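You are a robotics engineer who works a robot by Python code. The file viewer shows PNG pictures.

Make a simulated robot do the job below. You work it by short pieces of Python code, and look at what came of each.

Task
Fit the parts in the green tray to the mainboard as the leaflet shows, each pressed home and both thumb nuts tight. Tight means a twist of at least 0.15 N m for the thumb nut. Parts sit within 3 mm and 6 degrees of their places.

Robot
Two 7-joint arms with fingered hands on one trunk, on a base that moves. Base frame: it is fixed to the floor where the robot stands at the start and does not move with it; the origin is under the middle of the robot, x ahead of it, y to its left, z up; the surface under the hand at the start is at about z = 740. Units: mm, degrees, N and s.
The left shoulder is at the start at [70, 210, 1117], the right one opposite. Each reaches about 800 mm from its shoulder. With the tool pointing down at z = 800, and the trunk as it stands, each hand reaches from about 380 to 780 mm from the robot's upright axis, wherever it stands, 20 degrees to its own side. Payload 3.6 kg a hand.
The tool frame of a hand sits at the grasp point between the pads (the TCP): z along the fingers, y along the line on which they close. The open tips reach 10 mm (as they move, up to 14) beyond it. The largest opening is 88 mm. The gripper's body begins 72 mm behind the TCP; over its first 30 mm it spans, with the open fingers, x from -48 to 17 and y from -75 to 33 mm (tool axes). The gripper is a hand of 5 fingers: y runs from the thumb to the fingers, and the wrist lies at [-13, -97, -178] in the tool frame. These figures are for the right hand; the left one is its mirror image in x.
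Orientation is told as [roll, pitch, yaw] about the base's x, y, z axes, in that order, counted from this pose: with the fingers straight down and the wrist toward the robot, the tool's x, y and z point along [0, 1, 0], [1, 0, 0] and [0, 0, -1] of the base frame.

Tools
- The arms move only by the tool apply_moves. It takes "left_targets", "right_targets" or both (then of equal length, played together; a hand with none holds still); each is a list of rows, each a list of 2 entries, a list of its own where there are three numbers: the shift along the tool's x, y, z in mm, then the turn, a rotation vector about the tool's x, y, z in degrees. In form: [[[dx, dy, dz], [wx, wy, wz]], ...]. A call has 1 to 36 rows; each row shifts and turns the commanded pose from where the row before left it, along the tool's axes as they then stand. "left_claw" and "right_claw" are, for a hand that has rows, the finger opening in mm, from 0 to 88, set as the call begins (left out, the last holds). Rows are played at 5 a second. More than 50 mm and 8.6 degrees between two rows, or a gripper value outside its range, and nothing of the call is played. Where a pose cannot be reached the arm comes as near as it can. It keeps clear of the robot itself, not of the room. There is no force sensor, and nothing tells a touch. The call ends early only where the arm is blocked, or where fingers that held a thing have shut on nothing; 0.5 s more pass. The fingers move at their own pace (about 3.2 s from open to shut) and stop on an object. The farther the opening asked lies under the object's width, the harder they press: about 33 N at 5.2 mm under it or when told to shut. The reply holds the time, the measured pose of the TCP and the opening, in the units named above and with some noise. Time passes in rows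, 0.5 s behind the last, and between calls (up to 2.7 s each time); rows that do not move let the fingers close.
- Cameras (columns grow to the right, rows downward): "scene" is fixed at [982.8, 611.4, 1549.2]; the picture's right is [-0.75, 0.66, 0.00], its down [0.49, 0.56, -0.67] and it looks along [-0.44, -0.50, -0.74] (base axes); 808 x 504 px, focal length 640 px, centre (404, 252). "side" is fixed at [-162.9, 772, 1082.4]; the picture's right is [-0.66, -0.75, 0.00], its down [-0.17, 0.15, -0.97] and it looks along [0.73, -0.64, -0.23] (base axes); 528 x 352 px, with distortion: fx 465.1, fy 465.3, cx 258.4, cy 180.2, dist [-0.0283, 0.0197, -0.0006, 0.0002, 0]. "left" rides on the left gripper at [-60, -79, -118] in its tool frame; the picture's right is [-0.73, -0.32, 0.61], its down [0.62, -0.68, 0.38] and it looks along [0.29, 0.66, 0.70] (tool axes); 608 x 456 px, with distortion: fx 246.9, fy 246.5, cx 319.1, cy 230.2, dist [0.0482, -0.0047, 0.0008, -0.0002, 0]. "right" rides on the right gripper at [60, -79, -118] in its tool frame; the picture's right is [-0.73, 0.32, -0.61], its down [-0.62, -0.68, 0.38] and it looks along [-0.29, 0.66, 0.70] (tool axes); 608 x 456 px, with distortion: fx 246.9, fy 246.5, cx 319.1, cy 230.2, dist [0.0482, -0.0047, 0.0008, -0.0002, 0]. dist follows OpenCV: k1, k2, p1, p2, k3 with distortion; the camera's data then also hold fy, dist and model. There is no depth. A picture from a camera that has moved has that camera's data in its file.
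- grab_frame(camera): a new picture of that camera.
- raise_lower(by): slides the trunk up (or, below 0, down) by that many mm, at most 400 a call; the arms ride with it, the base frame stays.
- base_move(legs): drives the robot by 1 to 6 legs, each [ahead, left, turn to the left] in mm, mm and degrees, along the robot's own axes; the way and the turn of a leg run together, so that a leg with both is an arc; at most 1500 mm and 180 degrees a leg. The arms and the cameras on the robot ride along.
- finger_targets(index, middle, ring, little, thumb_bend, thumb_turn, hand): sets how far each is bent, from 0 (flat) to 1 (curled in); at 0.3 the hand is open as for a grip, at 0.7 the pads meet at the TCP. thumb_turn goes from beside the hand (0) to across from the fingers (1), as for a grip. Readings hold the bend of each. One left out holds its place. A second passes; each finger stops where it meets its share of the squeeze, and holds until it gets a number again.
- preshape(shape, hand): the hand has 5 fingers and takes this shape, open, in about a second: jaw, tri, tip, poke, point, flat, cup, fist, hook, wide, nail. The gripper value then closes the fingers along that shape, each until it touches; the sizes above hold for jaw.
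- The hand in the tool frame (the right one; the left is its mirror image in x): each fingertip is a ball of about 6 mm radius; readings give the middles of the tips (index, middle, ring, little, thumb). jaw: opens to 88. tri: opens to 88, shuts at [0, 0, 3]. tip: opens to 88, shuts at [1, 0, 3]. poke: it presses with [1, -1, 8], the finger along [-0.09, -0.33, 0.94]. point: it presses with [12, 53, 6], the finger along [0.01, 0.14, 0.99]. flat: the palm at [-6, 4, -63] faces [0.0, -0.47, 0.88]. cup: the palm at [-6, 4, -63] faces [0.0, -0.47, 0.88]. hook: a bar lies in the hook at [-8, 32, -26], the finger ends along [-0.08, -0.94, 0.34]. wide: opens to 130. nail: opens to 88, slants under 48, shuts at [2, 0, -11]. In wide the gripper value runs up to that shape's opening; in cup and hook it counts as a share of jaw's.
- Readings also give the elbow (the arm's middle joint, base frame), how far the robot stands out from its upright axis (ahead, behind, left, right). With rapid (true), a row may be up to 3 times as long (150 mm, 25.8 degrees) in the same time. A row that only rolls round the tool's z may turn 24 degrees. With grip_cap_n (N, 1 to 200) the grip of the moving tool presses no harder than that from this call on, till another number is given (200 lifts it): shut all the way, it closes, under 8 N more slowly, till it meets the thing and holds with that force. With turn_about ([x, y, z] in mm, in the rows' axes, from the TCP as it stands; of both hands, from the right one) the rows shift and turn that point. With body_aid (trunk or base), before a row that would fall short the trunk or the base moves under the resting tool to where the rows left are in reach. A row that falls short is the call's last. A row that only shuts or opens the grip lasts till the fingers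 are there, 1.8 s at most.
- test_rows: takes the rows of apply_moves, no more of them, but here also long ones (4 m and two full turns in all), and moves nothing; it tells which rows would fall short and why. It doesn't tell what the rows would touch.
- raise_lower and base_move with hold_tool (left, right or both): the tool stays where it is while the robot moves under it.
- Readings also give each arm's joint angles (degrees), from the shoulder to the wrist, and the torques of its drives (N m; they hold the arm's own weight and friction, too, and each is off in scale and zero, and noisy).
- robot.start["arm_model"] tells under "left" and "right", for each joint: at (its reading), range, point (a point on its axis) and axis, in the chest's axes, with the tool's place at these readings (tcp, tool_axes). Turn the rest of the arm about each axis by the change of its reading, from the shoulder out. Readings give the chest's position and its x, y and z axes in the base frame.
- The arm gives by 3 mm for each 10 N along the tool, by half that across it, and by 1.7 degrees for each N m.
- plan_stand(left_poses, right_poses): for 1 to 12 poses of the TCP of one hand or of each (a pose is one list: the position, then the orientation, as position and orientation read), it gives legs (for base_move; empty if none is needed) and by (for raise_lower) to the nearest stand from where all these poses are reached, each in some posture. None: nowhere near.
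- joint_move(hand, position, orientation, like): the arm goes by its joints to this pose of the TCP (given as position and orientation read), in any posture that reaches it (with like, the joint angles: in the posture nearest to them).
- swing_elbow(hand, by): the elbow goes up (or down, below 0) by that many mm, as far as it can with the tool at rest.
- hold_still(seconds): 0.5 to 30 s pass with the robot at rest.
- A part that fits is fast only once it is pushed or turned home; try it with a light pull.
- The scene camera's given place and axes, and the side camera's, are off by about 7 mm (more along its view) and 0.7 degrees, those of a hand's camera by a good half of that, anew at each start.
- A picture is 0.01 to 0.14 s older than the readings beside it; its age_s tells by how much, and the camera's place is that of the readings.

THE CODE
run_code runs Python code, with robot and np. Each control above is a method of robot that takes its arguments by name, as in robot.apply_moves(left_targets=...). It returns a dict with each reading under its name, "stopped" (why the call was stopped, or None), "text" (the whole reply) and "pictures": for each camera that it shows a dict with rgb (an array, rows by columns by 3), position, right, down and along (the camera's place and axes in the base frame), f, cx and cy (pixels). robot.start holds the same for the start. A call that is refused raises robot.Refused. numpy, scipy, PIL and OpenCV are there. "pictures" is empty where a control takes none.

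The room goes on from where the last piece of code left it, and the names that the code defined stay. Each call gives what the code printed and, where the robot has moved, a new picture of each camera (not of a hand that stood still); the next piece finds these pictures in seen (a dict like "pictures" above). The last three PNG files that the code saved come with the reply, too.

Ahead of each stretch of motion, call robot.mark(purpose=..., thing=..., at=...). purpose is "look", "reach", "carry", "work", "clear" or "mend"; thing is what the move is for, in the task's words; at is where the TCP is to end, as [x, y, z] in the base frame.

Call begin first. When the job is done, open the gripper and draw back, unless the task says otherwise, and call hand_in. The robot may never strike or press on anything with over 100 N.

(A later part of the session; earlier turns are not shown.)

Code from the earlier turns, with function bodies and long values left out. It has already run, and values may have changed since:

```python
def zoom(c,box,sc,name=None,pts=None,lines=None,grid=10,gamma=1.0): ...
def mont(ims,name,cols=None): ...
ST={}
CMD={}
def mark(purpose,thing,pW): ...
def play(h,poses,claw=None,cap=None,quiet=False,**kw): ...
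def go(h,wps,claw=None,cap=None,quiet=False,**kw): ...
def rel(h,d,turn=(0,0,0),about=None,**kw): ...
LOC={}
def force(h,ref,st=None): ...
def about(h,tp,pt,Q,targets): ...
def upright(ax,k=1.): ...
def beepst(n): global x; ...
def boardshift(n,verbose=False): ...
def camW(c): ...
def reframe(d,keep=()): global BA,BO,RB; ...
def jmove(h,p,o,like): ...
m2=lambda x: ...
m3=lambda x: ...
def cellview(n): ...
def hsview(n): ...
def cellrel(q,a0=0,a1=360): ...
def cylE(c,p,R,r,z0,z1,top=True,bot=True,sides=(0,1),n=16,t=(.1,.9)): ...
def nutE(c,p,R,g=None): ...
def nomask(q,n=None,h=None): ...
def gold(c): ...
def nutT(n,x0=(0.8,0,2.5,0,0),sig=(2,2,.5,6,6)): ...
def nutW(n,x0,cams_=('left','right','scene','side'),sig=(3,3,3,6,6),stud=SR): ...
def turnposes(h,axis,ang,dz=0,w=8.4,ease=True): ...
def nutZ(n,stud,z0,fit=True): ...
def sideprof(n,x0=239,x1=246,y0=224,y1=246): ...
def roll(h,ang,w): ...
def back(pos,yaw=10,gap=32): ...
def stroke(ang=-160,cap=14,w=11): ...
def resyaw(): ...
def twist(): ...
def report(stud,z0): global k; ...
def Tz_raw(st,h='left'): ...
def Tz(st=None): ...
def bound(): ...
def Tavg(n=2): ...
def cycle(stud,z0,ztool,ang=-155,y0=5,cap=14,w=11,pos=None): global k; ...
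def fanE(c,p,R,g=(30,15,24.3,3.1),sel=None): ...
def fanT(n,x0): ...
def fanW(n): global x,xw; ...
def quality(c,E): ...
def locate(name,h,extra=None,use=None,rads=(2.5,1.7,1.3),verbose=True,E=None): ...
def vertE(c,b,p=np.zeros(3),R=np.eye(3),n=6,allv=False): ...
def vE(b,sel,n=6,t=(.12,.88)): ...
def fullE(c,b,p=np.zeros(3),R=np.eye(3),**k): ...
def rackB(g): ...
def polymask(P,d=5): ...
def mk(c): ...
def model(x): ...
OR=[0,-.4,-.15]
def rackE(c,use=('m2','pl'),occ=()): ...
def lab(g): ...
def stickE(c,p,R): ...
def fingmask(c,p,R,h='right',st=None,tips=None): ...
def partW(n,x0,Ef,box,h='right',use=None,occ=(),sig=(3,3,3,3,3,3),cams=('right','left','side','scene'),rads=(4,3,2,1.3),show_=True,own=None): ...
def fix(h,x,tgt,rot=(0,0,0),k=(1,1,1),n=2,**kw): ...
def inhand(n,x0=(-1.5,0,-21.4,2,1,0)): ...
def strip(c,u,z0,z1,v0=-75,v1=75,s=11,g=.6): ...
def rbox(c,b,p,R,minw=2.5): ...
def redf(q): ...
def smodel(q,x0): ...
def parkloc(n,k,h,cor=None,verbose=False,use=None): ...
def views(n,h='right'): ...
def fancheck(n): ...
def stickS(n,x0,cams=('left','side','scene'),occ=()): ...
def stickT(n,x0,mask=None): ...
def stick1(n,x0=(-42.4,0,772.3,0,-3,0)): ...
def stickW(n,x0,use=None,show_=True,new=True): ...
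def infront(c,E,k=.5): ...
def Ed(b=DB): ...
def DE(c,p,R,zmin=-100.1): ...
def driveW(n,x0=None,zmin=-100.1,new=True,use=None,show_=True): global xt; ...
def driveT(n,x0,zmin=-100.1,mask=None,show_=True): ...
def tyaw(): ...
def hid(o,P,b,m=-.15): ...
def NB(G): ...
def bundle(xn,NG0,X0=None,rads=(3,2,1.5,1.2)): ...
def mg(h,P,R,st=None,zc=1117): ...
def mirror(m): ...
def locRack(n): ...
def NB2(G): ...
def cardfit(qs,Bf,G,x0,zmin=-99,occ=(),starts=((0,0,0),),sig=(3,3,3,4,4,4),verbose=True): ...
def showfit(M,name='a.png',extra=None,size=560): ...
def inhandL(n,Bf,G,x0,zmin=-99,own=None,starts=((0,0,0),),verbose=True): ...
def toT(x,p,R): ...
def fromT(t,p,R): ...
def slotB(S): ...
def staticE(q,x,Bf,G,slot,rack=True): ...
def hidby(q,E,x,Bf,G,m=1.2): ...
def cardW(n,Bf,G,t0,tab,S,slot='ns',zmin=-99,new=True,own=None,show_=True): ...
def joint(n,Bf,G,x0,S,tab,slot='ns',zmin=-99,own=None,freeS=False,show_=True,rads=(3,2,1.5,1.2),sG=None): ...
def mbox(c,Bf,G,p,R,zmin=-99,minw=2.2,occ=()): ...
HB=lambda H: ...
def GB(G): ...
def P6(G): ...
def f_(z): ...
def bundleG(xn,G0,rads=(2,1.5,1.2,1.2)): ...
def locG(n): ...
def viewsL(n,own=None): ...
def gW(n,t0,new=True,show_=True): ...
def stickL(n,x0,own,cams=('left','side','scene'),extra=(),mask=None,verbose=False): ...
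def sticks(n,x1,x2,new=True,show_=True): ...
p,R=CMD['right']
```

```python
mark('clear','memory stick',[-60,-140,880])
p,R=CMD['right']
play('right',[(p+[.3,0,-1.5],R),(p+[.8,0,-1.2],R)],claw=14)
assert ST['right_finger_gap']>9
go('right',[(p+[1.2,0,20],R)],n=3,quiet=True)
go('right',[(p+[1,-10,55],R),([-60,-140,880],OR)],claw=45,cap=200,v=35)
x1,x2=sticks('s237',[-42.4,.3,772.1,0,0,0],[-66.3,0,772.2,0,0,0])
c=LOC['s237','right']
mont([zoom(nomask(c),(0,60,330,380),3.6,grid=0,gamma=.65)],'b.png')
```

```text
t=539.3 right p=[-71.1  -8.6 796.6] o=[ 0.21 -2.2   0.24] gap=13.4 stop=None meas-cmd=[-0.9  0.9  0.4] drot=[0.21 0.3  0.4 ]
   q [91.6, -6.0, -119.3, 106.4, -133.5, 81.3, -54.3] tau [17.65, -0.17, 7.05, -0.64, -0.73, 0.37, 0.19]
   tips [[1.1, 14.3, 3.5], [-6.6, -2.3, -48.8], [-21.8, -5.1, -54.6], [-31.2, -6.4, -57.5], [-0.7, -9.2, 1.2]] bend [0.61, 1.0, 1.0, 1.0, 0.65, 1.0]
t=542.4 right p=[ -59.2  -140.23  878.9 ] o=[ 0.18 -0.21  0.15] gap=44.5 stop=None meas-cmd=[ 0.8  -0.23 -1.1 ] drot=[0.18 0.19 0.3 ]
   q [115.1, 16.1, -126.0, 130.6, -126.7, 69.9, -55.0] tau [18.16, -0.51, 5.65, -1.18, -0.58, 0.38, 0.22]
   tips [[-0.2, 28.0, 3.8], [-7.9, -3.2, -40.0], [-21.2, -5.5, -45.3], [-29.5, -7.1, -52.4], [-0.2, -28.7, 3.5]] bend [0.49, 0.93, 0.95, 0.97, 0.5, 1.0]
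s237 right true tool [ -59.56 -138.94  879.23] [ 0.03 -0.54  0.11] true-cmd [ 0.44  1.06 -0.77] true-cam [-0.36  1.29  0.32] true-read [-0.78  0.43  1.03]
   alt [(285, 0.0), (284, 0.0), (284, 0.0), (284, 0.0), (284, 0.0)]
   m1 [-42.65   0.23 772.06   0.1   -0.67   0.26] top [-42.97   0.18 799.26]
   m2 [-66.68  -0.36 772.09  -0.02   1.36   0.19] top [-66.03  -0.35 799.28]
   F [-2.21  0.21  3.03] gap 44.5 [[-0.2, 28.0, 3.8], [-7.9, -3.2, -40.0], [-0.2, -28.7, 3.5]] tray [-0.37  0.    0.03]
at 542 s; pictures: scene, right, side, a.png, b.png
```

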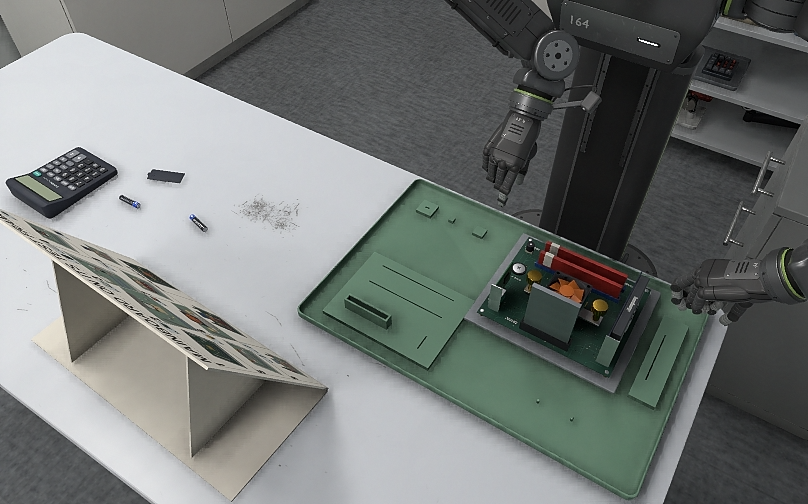

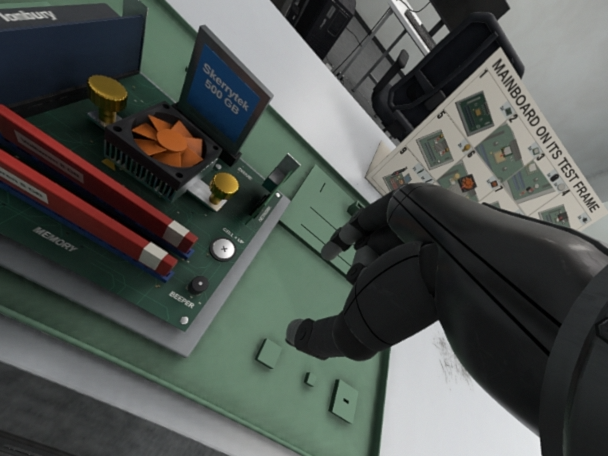

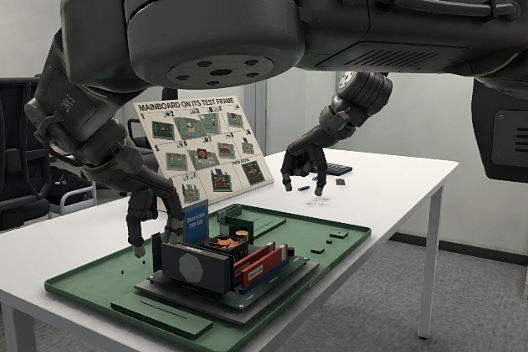

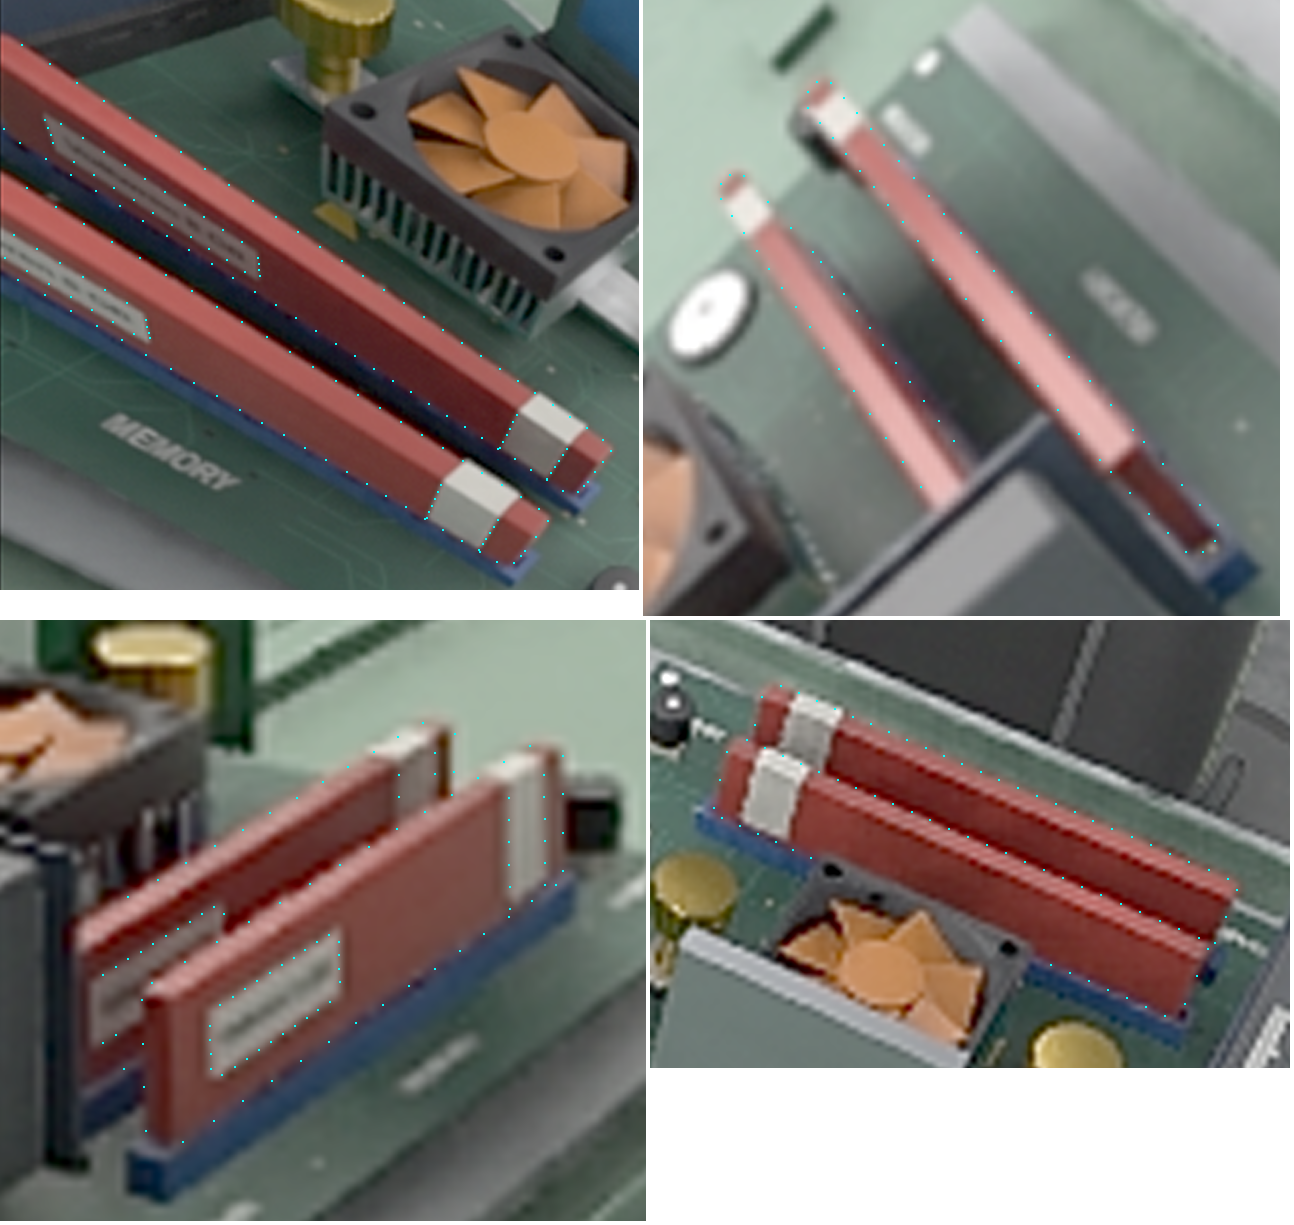

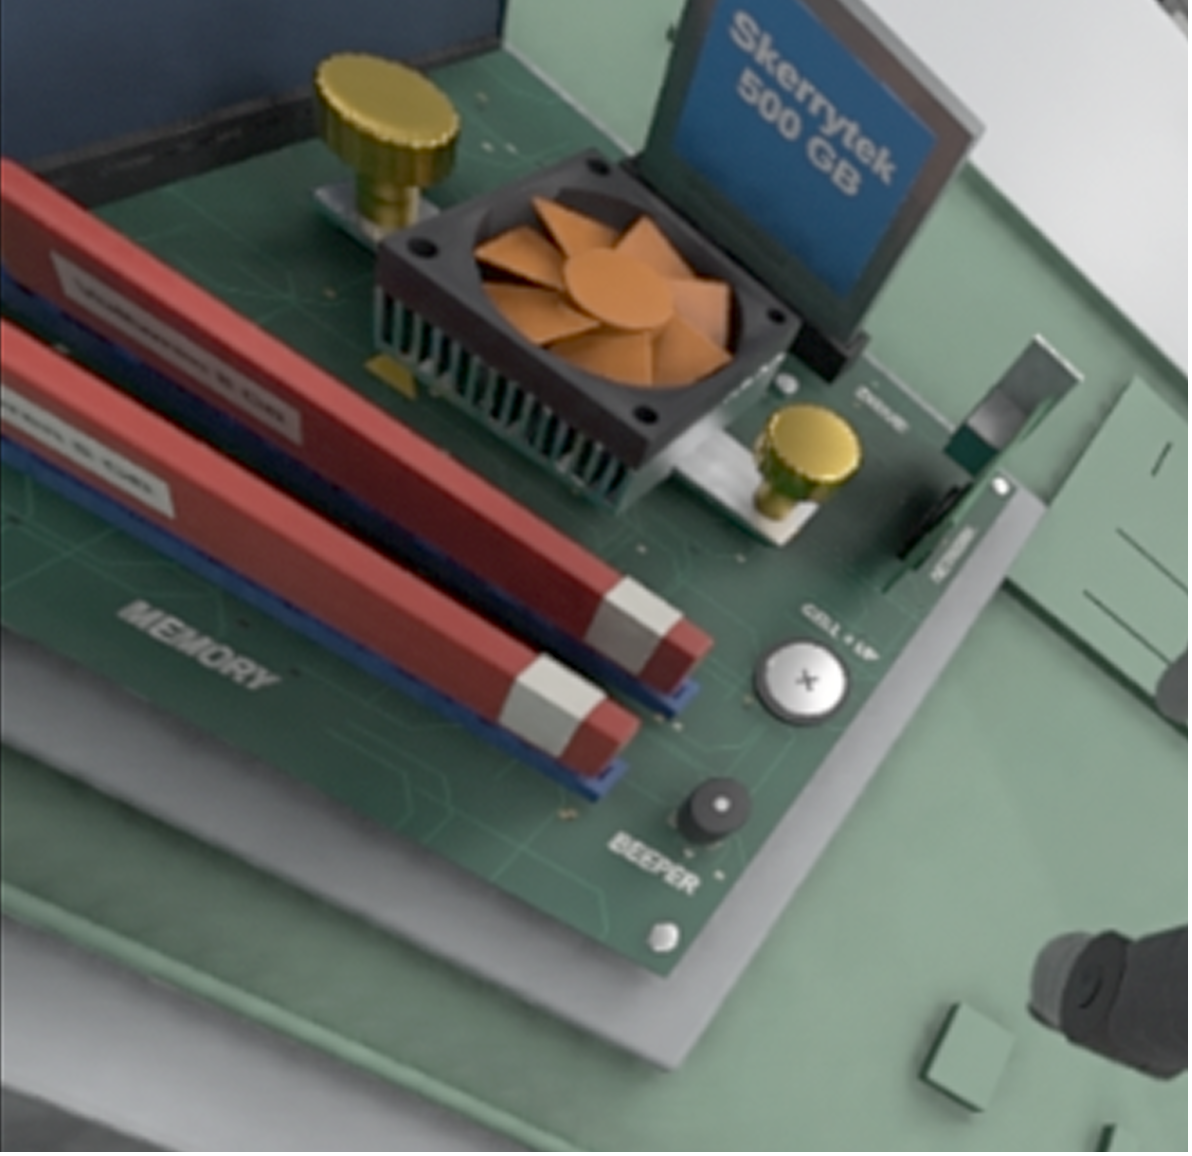

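```python
from PIL import Image
import numpy as np
fr={}
for c in ['scene','side','left','right']:
    r=robot.grab_frame(camera=c)
    fr[c]=r['pictures'][c]
print(r['text'][:1500])
im=Image.fromarray(fr['scene']['rgb']); im=im.resize((im.width*2,im.height*2),Image.LANCZOS); im.save('final_scene.png')
im=Image.fromarray(fr['left']['rgb']); im=im.resize((im.width*2,im.height*2),Image.LANCZOS); im.save('final_left.png')
im=Image.fromarray(fr['right']['rgb']); im=im.resize((im.width*2,im.height*2),Image.LANCZOS); im.save('final_right.png')
```

```text
taken
at 542 s; pictures: final_scene.png, final_left.png, final_right.png
```

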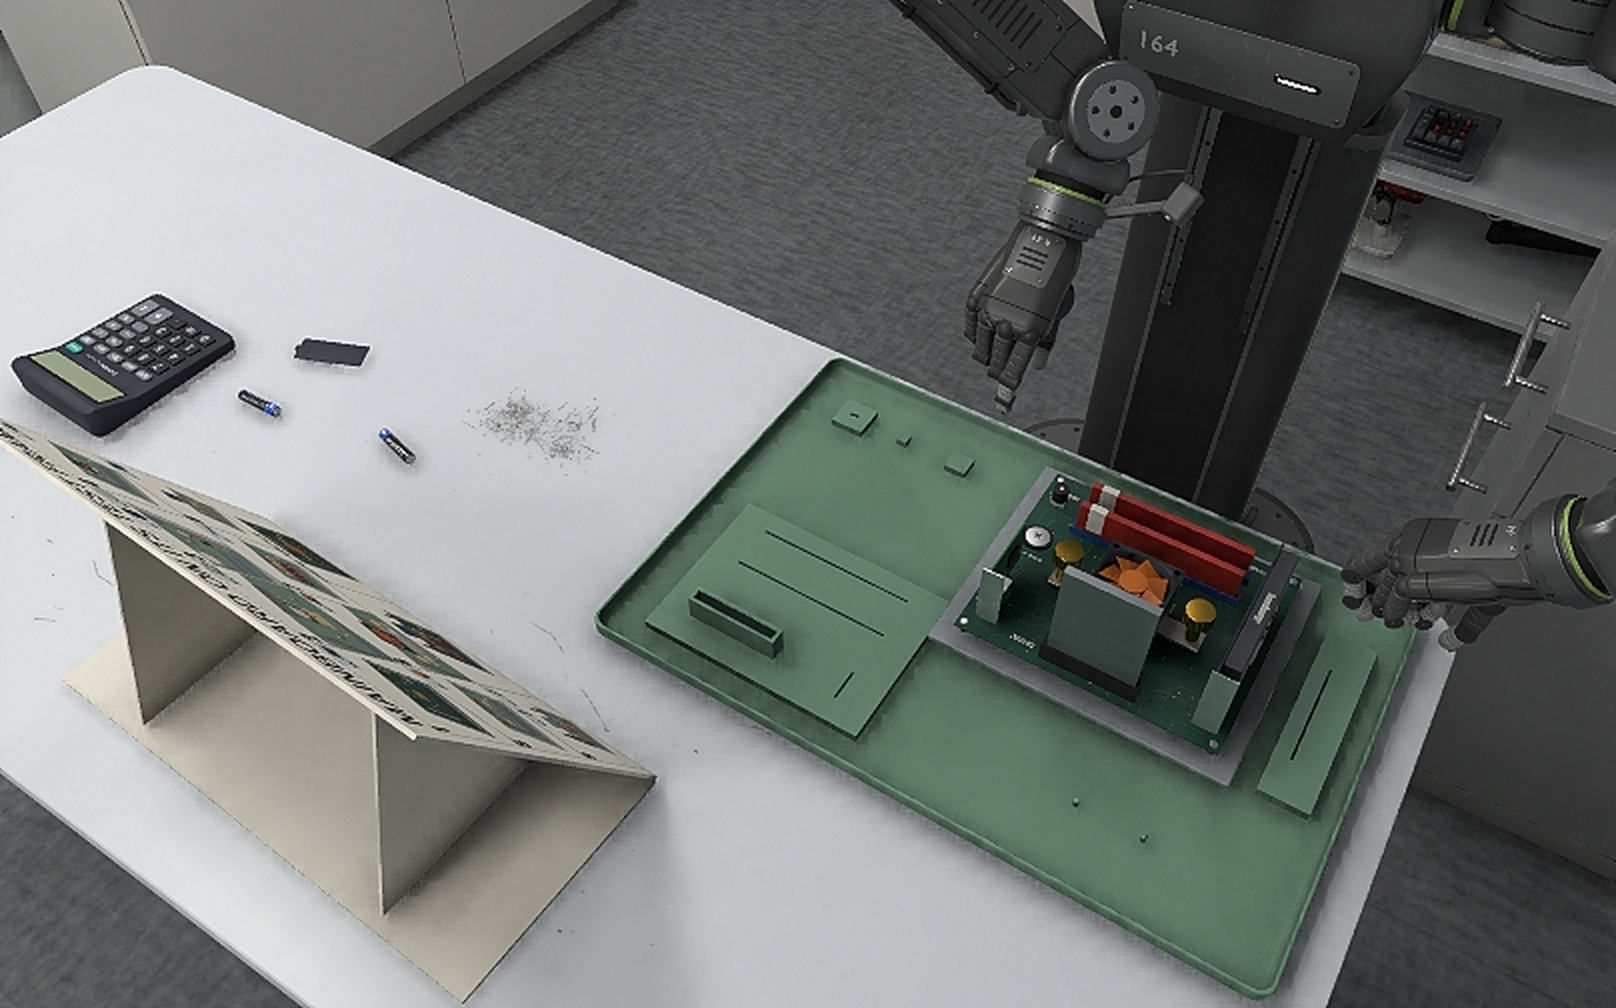

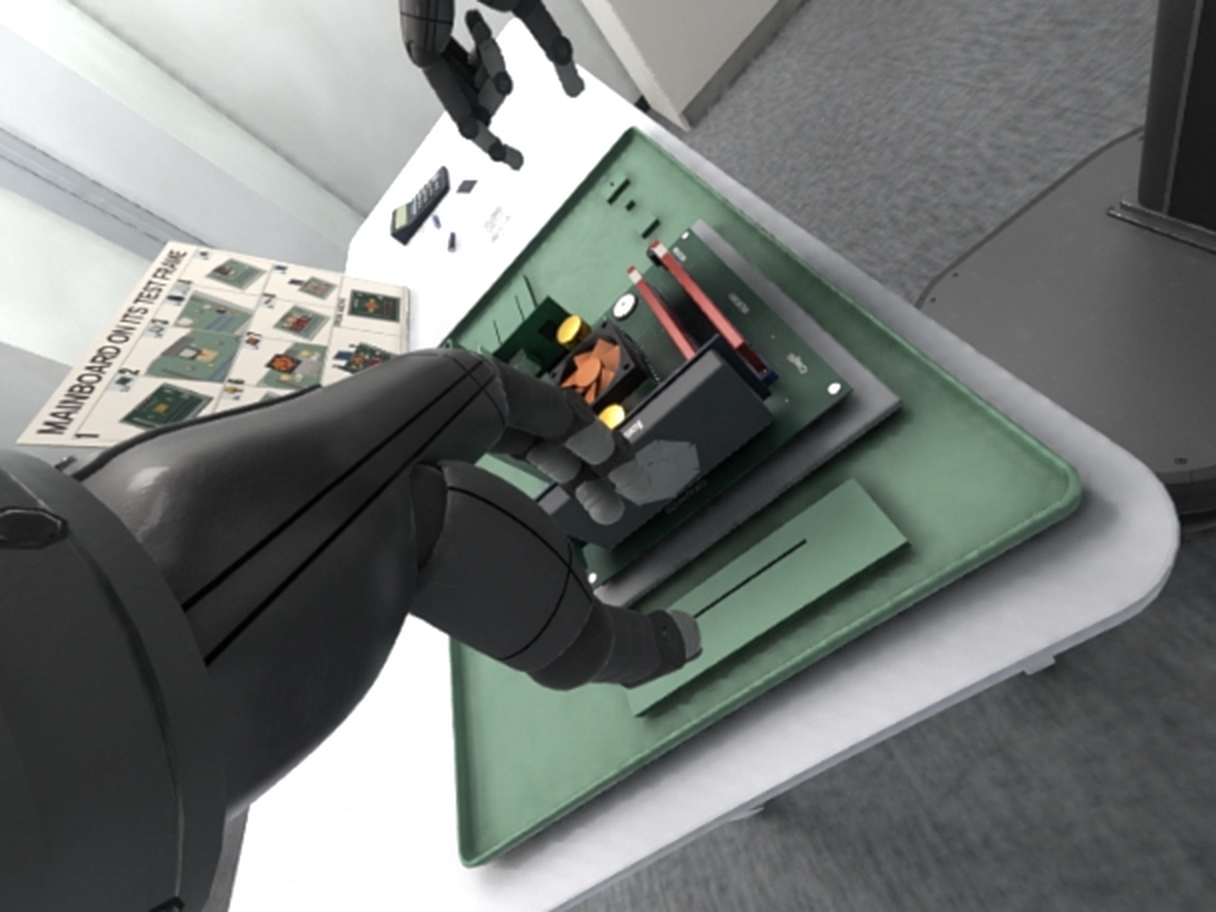

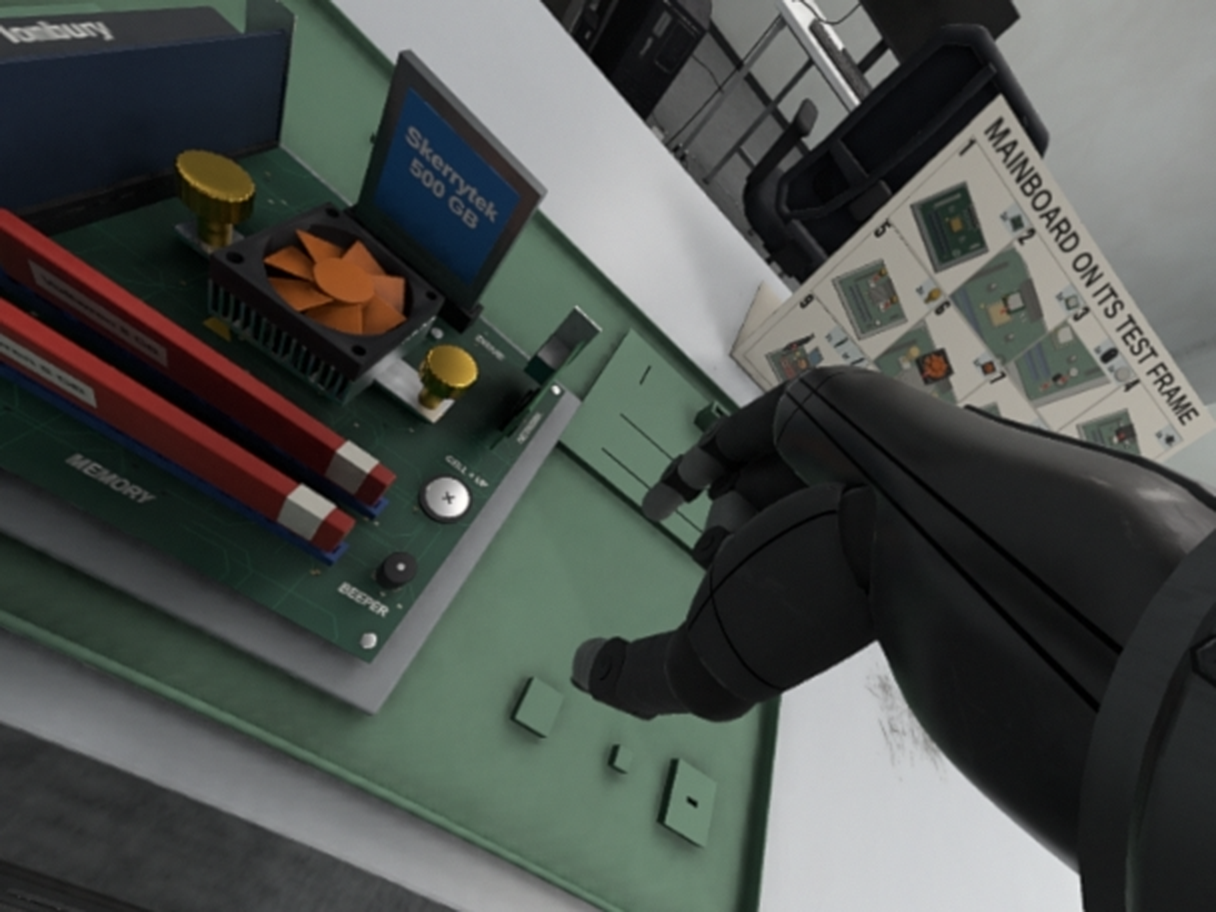

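Request:
hand_in()

```text
Handed in.
```

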